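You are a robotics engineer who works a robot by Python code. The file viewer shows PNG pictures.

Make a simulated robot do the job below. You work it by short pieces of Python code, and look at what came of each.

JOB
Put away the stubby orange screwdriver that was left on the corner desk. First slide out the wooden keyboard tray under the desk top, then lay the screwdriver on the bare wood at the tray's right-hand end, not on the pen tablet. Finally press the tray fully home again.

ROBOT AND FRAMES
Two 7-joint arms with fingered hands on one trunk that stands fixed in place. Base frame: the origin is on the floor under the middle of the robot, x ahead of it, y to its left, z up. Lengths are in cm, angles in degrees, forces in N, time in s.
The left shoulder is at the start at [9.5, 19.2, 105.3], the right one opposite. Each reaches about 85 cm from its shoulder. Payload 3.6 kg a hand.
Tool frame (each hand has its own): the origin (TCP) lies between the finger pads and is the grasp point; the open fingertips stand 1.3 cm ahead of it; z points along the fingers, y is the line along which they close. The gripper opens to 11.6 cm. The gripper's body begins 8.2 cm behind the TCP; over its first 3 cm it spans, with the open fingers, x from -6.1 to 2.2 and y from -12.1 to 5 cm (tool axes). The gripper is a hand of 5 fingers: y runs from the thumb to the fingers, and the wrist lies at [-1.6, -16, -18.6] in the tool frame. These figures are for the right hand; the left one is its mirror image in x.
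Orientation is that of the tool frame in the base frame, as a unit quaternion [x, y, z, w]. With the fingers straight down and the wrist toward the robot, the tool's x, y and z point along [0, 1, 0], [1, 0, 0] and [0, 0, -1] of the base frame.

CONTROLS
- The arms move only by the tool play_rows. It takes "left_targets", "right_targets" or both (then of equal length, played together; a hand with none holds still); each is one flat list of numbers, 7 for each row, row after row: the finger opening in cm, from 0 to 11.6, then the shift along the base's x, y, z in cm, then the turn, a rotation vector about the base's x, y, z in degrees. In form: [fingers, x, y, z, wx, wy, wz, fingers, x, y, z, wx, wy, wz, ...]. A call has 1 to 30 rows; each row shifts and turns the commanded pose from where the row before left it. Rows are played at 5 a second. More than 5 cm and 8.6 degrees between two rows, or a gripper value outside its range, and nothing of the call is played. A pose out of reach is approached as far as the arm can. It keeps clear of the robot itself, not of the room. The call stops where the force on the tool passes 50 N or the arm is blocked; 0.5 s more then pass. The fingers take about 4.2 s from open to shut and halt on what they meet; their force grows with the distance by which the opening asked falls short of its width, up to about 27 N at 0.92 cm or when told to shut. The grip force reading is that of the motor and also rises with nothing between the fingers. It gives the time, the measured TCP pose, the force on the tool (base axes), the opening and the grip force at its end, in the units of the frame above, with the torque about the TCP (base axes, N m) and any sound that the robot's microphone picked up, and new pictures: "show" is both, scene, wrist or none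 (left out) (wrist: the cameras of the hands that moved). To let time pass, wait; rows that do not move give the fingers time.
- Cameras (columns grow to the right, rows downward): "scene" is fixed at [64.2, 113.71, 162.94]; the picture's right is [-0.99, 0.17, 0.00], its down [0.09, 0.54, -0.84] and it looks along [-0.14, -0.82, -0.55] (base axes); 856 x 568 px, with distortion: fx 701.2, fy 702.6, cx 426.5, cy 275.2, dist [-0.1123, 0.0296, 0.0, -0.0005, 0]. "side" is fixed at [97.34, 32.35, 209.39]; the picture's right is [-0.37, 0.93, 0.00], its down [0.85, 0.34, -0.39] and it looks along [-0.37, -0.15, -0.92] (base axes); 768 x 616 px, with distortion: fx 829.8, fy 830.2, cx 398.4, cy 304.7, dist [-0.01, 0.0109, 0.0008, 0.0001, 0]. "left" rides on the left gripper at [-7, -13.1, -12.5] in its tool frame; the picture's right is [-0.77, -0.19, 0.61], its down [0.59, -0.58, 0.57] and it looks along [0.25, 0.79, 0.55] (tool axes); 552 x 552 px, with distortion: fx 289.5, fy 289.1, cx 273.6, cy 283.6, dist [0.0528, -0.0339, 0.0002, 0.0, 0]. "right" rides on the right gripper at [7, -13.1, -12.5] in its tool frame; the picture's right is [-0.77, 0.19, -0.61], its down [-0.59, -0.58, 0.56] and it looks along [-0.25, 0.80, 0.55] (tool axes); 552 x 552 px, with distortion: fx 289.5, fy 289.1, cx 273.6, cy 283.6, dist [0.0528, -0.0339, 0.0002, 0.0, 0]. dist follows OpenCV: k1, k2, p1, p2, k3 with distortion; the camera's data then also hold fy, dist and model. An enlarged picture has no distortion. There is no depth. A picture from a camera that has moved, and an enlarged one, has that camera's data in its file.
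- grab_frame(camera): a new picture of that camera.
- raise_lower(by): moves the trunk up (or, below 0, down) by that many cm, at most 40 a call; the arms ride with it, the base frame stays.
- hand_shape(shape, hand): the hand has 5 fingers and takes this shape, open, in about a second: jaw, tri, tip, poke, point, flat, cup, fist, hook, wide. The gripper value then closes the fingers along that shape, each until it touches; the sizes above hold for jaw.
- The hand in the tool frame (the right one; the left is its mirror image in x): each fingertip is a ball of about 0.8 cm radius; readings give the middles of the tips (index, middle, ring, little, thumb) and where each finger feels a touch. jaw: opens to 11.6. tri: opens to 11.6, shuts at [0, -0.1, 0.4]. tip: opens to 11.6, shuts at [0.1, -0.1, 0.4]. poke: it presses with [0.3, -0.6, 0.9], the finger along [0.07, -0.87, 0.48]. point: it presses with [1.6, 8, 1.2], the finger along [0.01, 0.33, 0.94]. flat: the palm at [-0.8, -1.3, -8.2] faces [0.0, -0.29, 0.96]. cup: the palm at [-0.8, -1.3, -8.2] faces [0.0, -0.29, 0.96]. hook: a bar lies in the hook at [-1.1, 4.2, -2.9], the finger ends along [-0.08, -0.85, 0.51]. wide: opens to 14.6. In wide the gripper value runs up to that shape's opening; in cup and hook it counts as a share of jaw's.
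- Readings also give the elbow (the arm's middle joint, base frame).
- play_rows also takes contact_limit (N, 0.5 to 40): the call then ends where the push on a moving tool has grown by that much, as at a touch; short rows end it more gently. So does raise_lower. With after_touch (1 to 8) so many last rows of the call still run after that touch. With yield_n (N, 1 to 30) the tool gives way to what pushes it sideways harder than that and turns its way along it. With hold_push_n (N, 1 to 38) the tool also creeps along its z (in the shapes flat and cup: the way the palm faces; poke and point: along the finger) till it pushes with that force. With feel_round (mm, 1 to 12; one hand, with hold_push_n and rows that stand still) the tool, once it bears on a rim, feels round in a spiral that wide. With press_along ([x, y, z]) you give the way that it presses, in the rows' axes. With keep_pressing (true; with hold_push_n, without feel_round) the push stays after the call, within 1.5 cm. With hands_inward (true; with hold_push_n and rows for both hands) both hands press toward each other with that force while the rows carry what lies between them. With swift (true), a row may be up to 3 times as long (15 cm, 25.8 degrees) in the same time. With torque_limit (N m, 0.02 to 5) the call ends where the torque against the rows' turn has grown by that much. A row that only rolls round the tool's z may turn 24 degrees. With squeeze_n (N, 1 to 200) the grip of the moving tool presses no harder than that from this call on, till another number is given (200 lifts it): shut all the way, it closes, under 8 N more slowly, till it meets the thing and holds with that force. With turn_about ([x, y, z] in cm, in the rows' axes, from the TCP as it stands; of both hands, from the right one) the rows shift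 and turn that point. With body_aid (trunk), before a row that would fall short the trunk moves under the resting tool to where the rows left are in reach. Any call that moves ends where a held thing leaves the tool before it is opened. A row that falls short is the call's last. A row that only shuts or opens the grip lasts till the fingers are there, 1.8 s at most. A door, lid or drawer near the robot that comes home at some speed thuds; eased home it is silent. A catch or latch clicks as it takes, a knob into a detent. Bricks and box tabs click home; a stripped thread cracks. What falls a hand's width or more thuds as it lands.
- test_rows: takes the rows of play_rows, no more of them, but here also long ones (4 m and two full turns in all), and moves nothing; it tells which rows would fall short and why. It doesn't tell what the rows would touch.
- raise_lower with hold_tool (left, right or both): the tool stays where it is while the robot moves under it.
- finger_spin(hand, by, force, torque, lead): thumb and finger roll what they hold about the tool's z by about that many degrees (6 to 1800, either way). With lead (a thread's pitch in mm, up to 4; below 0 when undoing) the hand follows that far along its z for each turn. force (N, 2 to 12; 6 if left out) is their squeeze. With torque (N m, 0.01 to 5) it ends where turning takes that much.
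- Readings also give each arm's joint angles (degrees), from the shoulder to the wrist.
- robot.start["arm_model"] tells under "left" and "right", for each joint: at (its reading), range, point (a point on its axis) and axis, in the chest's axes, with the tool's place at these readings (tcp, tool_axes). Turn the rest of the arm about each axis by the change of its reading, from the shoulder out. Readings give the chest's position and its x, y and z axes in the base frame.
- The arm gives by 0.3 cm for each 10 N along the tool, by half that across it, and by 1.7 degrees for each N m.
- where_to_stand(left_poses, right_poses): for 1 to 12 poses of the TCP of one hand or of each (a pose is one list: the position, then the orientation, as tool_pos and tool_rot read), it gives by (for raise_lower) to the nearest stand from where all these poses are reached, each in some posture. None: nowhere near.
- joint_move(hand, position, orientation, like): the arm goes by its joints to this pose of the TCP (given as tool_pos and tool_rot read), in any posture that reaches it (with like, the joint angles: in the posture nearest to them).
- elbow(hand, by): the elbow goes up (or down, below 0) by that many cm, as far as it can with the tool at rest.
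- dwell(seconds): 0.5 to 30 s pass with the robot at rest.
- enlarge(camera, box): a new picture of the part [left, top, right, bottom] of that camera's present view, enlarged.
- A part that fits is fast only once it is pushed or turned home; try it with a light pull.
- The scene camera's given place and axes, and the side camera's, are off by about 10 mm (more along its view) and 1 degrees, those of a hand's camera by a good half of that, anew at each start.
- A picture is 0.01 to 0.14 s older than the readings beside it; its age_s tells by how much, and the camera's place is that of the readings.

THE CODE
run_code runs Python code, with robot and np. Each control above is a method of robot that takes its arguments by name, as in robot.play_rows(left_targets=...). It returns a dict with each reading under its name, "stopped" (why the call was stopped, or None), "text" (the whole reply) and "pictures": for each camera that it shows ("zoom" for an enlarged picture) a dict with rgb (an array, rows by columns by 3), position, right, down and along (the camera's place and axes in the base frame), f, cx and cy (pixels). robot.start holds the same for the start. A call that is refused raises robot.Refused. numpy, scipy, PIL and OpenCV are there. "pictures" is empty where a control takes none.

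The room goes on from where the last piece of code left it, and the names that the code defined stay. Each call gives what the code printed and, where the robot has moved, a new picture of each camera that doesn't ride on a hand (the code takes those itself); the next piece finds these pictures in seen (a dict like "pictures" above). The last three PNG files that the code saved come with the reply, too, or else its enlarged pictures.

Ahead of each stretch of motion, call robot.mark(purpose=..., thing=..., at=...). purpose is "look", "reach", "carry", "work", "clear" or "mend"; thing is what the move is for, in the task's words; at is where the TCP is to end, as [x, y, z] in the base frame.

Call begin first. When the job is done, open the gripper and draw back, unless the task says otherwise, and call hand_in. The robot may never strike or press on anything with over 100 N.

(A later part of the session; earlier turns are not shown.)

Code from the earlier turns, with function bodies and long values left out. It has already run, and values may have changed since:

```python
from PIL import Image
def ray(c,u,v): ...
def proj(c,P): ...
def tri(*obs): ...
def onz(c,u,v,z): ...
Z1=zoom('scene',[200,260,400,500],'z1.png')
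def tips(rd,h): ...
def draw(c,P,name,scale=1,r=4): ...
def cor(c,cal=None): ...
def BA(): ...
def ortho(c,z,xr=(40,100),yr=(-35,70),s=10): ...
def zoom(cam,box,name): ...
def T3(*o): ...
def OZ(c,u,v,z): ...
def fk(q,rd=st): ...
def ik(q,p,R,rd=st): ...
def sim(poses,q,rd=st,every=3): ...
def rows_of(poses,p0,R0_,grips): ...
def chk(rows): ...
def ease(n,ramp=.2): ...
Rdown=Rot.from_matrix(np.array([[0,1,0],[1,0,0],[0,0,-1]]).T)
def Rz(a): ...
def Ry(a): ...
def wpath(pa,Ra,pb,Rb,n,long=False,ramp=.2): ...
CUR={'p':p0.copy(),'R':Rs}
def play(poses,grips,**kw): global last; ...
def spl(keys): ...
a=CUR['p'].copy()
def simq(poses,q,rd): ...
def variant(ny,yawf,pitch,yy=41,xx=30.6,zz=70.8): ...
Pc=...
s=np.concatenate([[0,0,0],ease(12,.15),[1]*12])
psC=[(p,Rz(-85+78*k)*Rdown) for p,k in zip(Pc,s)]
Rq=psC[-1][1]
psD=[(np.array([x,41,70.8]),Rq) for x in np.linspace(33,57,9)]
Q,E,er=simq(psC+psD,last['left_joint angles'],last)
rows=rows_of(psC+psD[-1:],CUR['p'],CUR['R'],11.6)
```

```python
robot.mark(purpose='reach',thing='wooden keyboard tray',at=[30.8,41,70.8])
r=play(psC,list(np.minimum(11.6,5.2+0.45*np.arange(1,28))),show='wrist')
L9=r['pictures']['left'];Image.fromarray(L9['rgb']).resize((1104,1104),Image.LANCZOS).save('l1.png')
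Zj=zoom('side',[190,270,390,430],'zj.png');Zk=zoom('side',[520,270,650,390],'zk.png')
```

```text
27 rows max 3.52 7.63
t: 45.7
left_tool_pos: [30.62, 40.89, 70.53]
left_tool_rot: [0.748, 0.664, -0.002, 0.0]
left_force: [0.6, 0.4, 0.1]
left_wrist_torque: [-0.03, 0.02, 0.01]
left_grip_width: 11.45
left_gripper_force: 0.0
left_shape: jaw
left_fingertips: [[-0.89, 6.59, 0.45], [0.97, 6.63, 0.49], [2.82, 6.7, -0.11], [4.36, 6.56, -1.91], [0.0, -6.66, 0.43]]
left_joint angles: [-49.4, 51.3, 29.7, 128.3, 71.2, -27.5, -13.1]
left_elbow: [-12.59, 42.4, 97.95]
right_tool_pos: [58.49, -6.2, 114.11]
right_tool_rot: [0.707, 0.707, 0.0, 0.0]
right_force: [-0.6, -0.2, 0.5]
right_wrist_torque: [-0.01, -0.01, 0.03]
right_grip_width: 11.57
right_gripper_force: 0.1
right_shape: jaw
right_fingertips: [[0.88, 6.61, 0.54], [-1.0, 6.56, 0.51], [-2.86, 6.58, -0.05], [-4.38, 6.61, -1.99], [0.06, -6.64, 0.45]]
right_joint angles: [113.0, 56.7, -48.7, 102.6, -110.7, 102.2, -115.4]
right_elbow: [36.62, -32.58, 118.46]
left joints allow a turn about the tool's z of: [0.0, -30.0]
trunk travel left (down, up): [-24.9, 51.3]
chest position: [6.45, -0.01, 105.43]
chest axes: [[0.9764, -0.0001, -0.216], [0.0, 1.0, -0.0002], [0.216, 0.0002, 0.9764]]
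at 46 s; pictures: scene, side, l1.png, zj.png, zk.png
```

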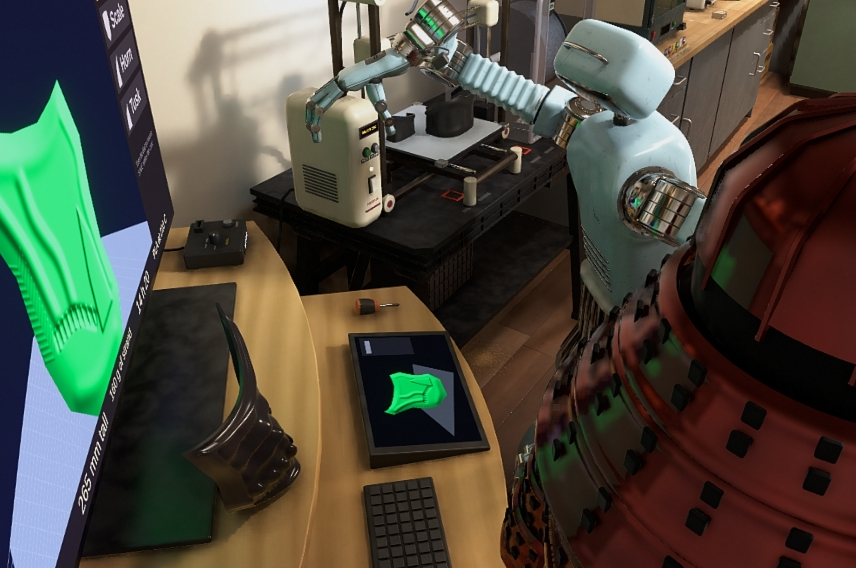

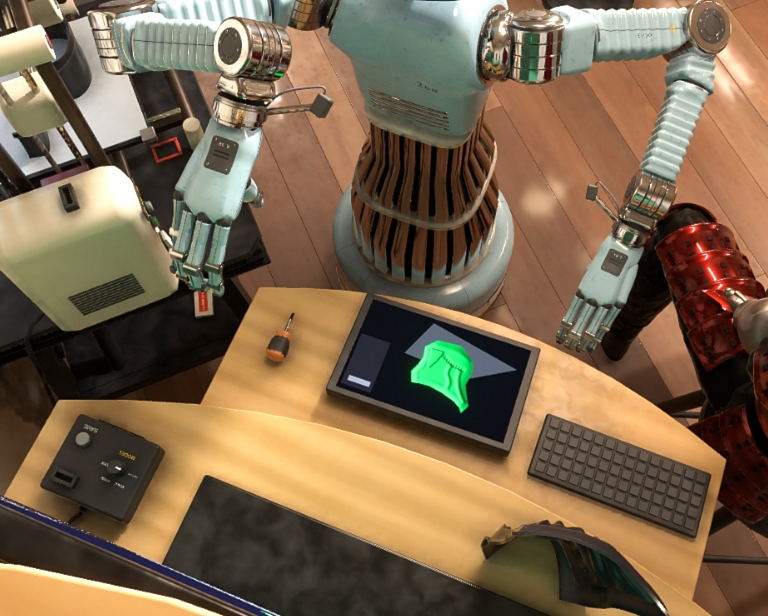

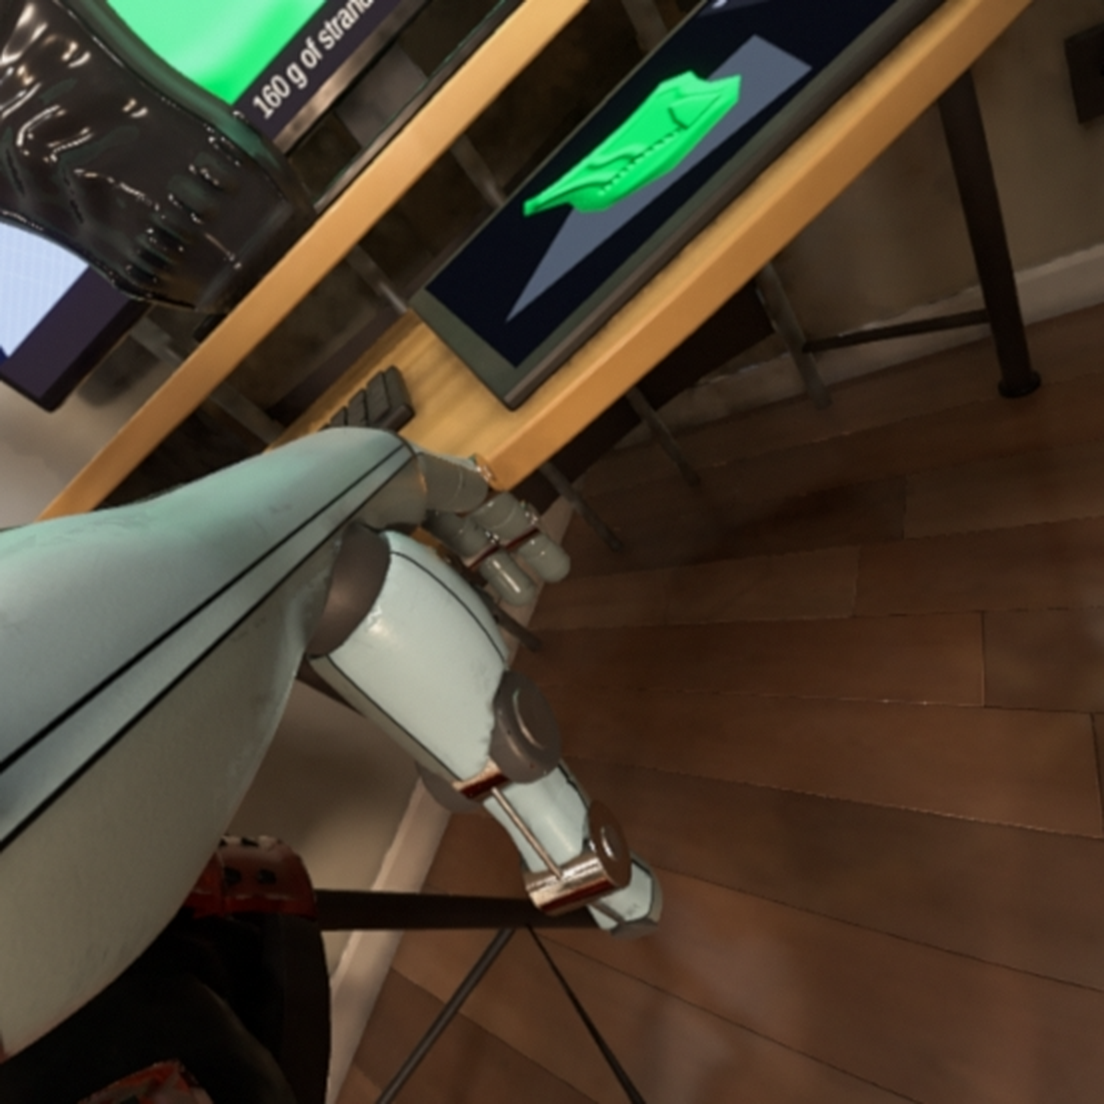

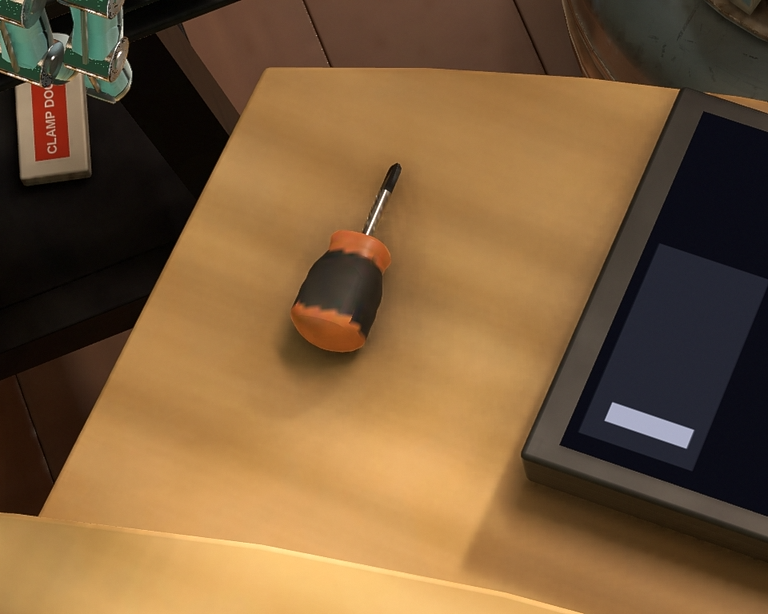

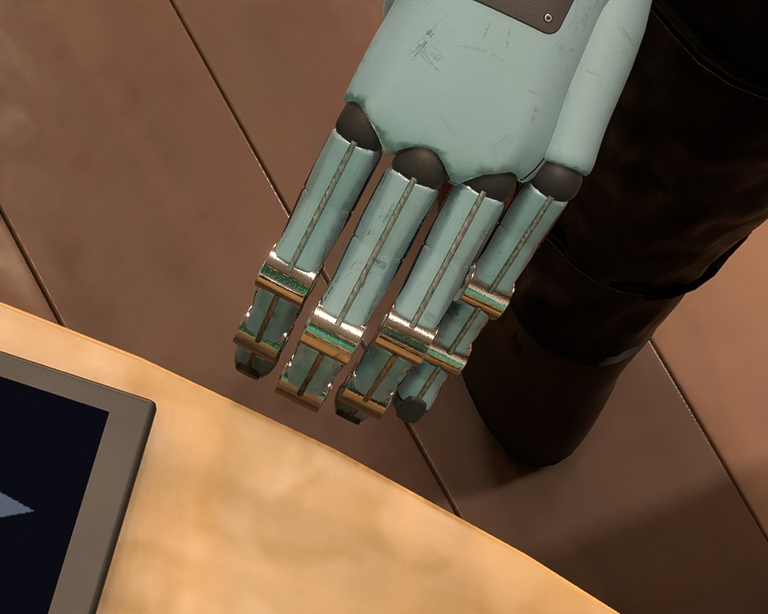

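```python
robot.mark(purpose='work',thing='wooden keyboard tray',at=[56.3,41,70.8])
xs=[31.3,31.8,32.2,32.6,33.0]+list(np.linspace(36,54,7))+list(np.arange(54.3,58.1,0.25))
ps=[(np.array([x,41,70.8]),Rq) for x in xs]
r=play(ps,11.6,contact_limit=16,squeeze_n=200,show='wrist')
L10=r['pictures']['left'];Image.fromarray(L10['rgb']).resize((1104,1104),Image.LANCZOS).save('l1.png')
Z1b=zoom('scene',[200,260,400,500],'z1.png')
Z4b=zoom('right',[0,250,240,490],'z4.png')
```

```text
28 rows max 3.0 0.0
t: 58.2
left_tool_pos: [56.11, 41.04, 70.54]
left_tool_rot: [0.748, 0.663, 0.002, 0.002]
left_force: [-11.7, -0.3, 1.2]
left_wrist_torque: [-0.02, -0.34, -0.01]
left_grip_width: 11.44
left_gripper_force: 0.1
left_shape: jaw
left_fingertips: [[-0.89, 6.59, 0.45], [0.97, 6.56, 0.5], [2.82, 6.7, -0.11], [4.36, 6.56, -1.91], [0.0, -6.66, 0.43]]
left_touch: [-, [0.99, 8.28, -1.64], -, -, -]
left_joint angles: [8.2, 60.9, 2.7, 98.6, 58.7, -43.6, 2.5]
left_elbow: [11.56, 46.46, 89.75]
right_tool_pos: [58.45, -6.33, 114.24]
right_tool_rot: [0.707, 0.707, 0.0, 0.0]
right_force: [0.2, 0.5, 0.5]
right_wrist_torque: [0.03, 0.04, -0.03]
right_grip_width: 11.57
right_gripper_force: 0.0
right_shape: jaw
right_fingertips: [[0.88, 6.61, 0.54], [-1.0, 6.56, 0.51], [-2.86, 6.58, -0.05], [-4.38, 6.61, -1.99], [0.06, -6.64, 0.45]]
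right_joint angles: [113.0, 56.7, -48.7, 102.7, -110.7, 102.2, -115.3]
right_elbow: [36.62, -32.58, 118.46]
left joints allow a turn about the tool's z of: [60.0, -140.0]
trunk travel left (down, up): [-24.7, 51.5]
chest position: [6.46, -0.05, 105.46]
chest axes: [[0.9766, 0.0004, -0.2151], [-0.0004, 1.0, -0.0001], [0.2151, 0.0002, 0.9766]]
stopped in row 25 (left hand): the force on the tool changed by as much as was asked; the commanded pose now lies on the row's line, as far along as the tool got
at 58 s; pictures: scene, side, l1.png, z1.png, z4.png
```

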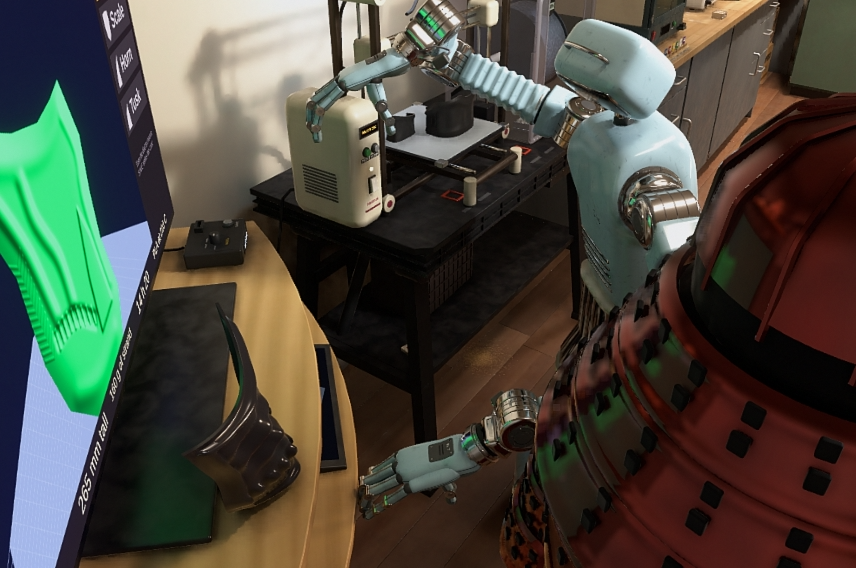

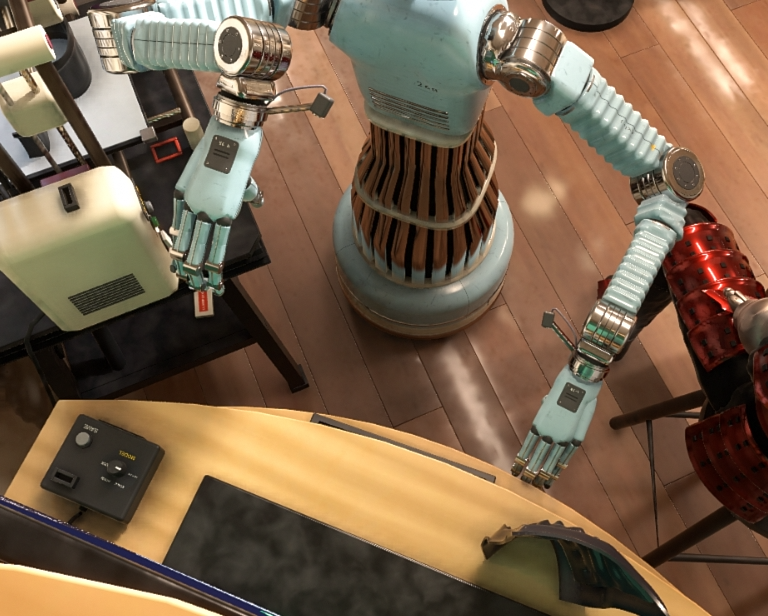

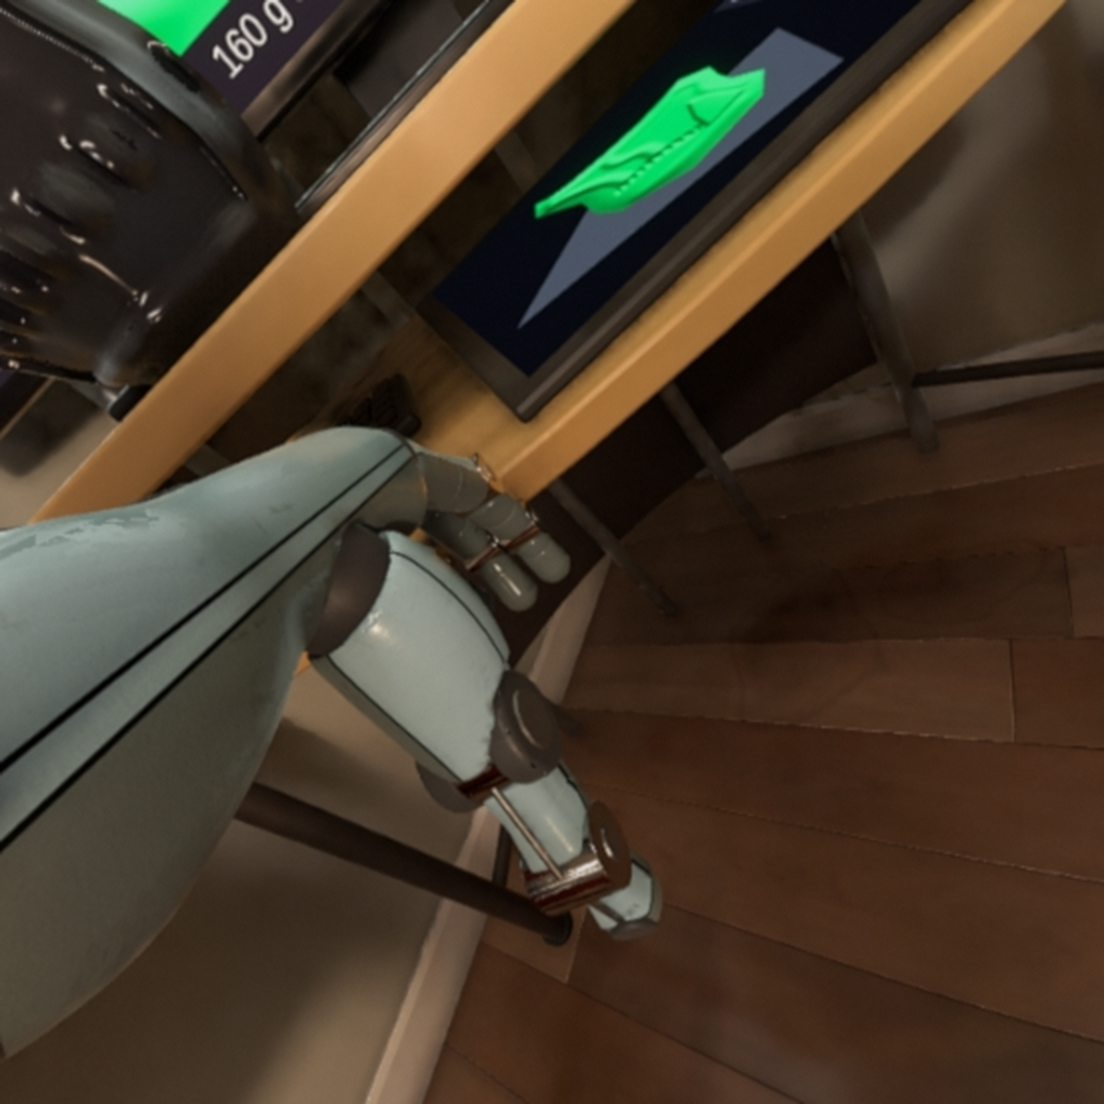

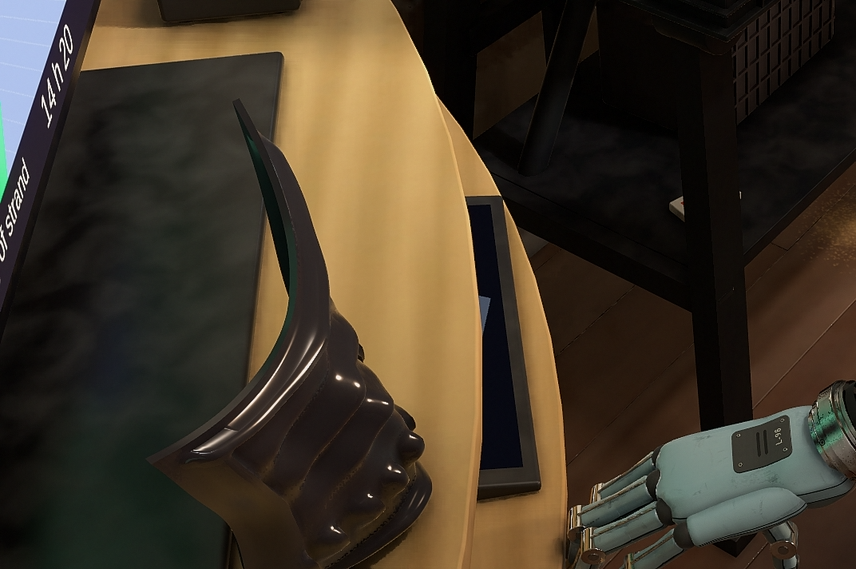

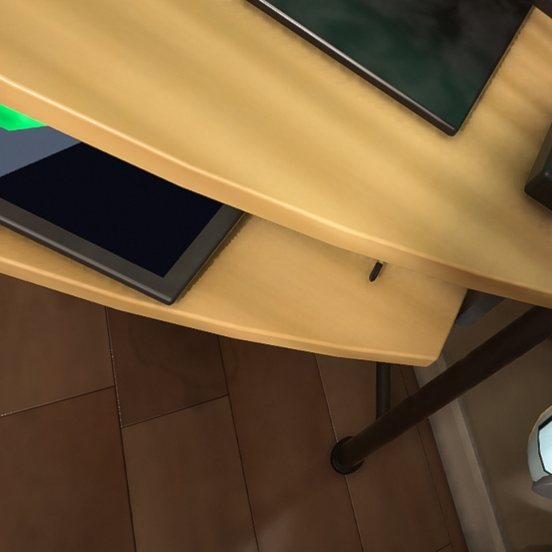

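```python
CUR['p']=np.array([56.3,41,70.8]);CUR['R']=Rq
a=CUR['p'].copy();b=np.array([45,39.5,77.])
robot.mark(purpose='clear',thing='wooden keyboard tray',at=list(b))
P=spl([(0,a),(1,[55.5,41,70.8]),(2,[54,41,71.1]),(5,[48,40.2,74.7]),(8,b)])
r=play([(p,Rq) for p in P],11.6)
Z1b=zoom('scene',[200,260,400,500],'z1.png')
Z4b=zoom('right',[0,250,240,490],'z4.png')
def edge(z,row):
    g=z['rgb'][row-2:row+3,520:600,0].astype(float).mean(0);d=-np.diff(g);i=d.argmax();w=d[i-1:i+2];return 520+(w*np.arange(i-1,i+2)).sum()/w.sum()
print([round(edge(Z1b,k)-edge(Z1,k),2) for k in (330,400,450,520)],'px; 1 px = 0.7 mm')
print('tip',OZ(Z4b,372,280,74.9))
```

```text
8 rows max 2.66 0.0
t: 60.2
left_tool_pos: [45.25, 39.47, 77.02]
left_tool_rot: [0.748, 0.664, 0.0, 0.0]
left_force: [-0.2, 0.2, 0.0]
left_wrist_torque: [0.02, 0.0, 0.0]
left_grip_width: 11.46
left_gripper_force: 0.1
left_shape: jaw
left_fingertips: [[-0.89, 6.59, 0.45], [0.94, 6.62, 0.47], [2.82, 6.7, -0.11], [4.36, 6.56, -1.91], [-0.02, -6.51, 0.45]]
left_joint angles: [-19.2, 63.8, 25.4, 123.6, 60.9, -47.6, 10.9]
left_elbow: [1.11, 47.61, 94.35]
right_tool_pos: [58.52, -6.22, 114.12]
right_tool_rot: [0.707, 0.707, -0.001, -0.001]
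right_force: [0.6, -0.3, -0.8]
right_wrist_torque: [-0.02, 0.0, 0.0]
right_grip_width: 11.57
right_gripper_force: 0.0
right_shape: jaw
right_fingertips: [[0.88, 6.61, 0.54], [-1.0, 6.56, 0.51], [-2.86, 6.58, -0.05], [-4.38, 6.61, -1.99], [0.06, -6.64, 0.45]]
right_joint angles: [113.0, 56.7, -48.8, 102.7, -110.7, 102.2, -115.3]
right_elbow: [36.25, -32.2, 118.63]
left joints allow a turn about the tool's z of: [180.0, -60.0]
trunk travel left (down, up): [-24.7, 51.5]
chest position: [6.46, -0.01, 105.46]
chest axes: [[0.9764, 0.0001, -0.216], [-0.0001, 1.0, -0.0002], [0.216, 0.0002, 0.9764]]
[np.float64(0.03), np.float64(-0.08), np.float64(-0.0), np.float64(-0.01)] px; 1 px = 0.7 mm
tip [75.32 -6.38 74.9 ]
at 60 s; pictures: scene, side, z1.png, z4.png
```

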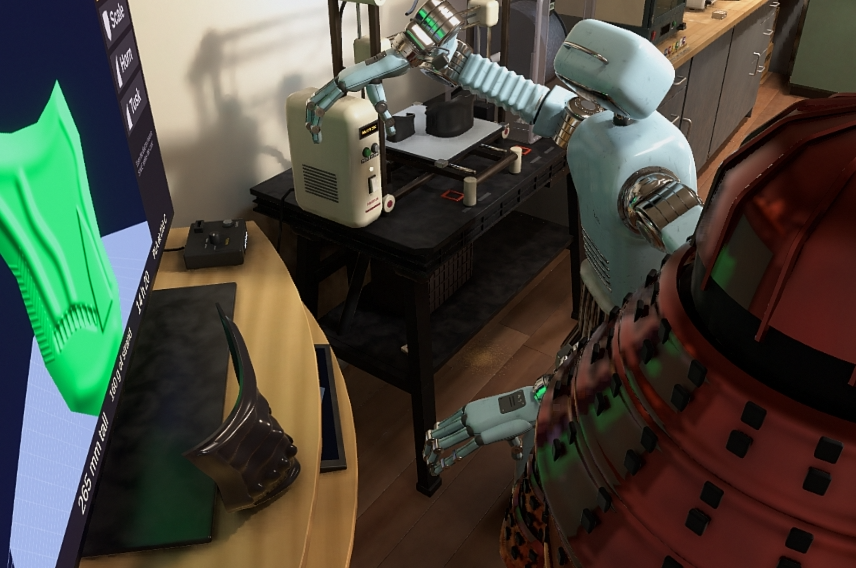

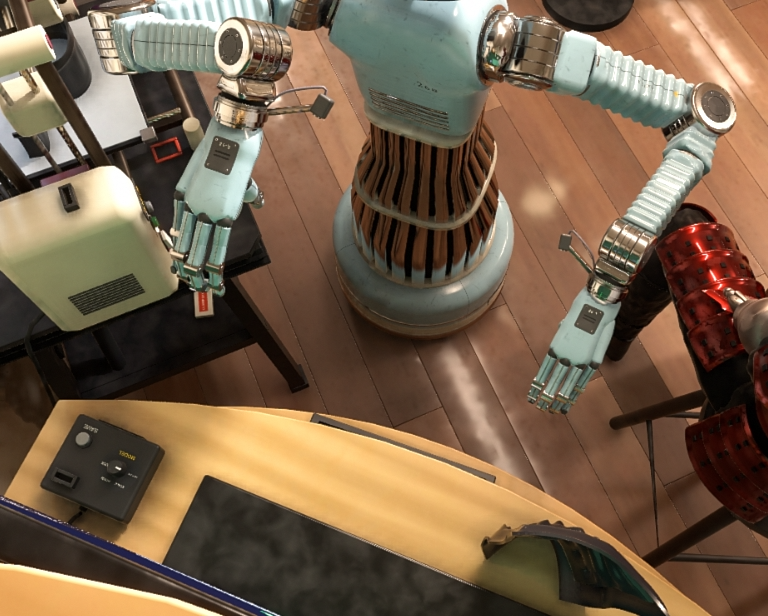

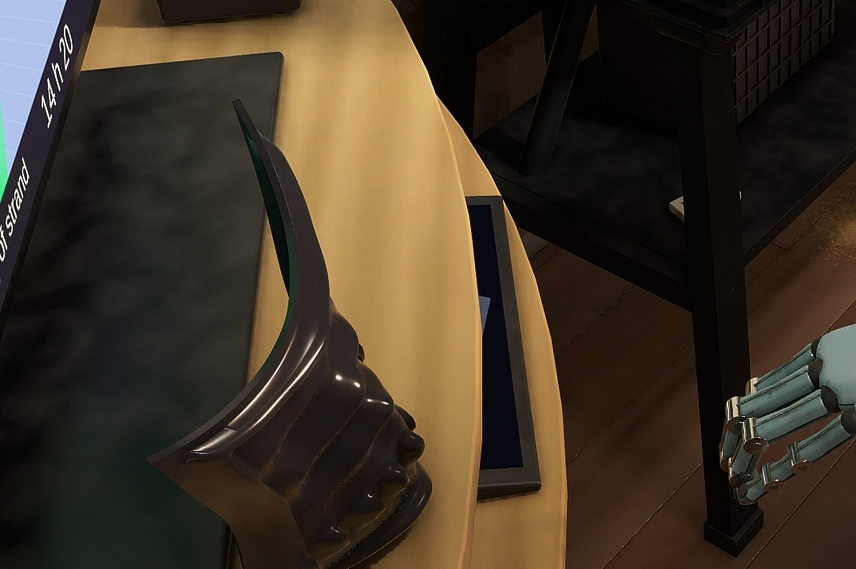

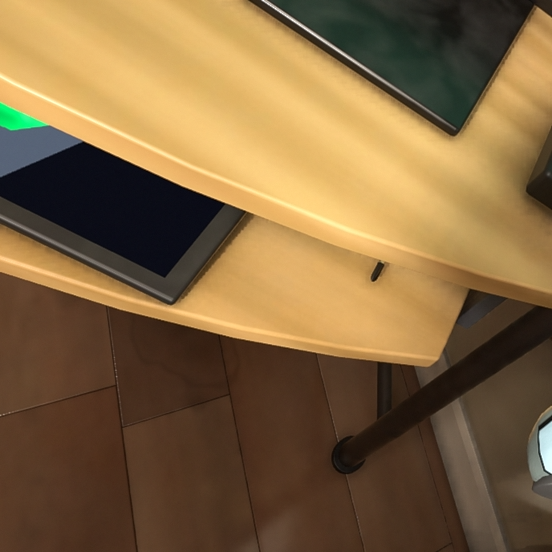

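Request:
hand_in()

```text
Handed in.
```

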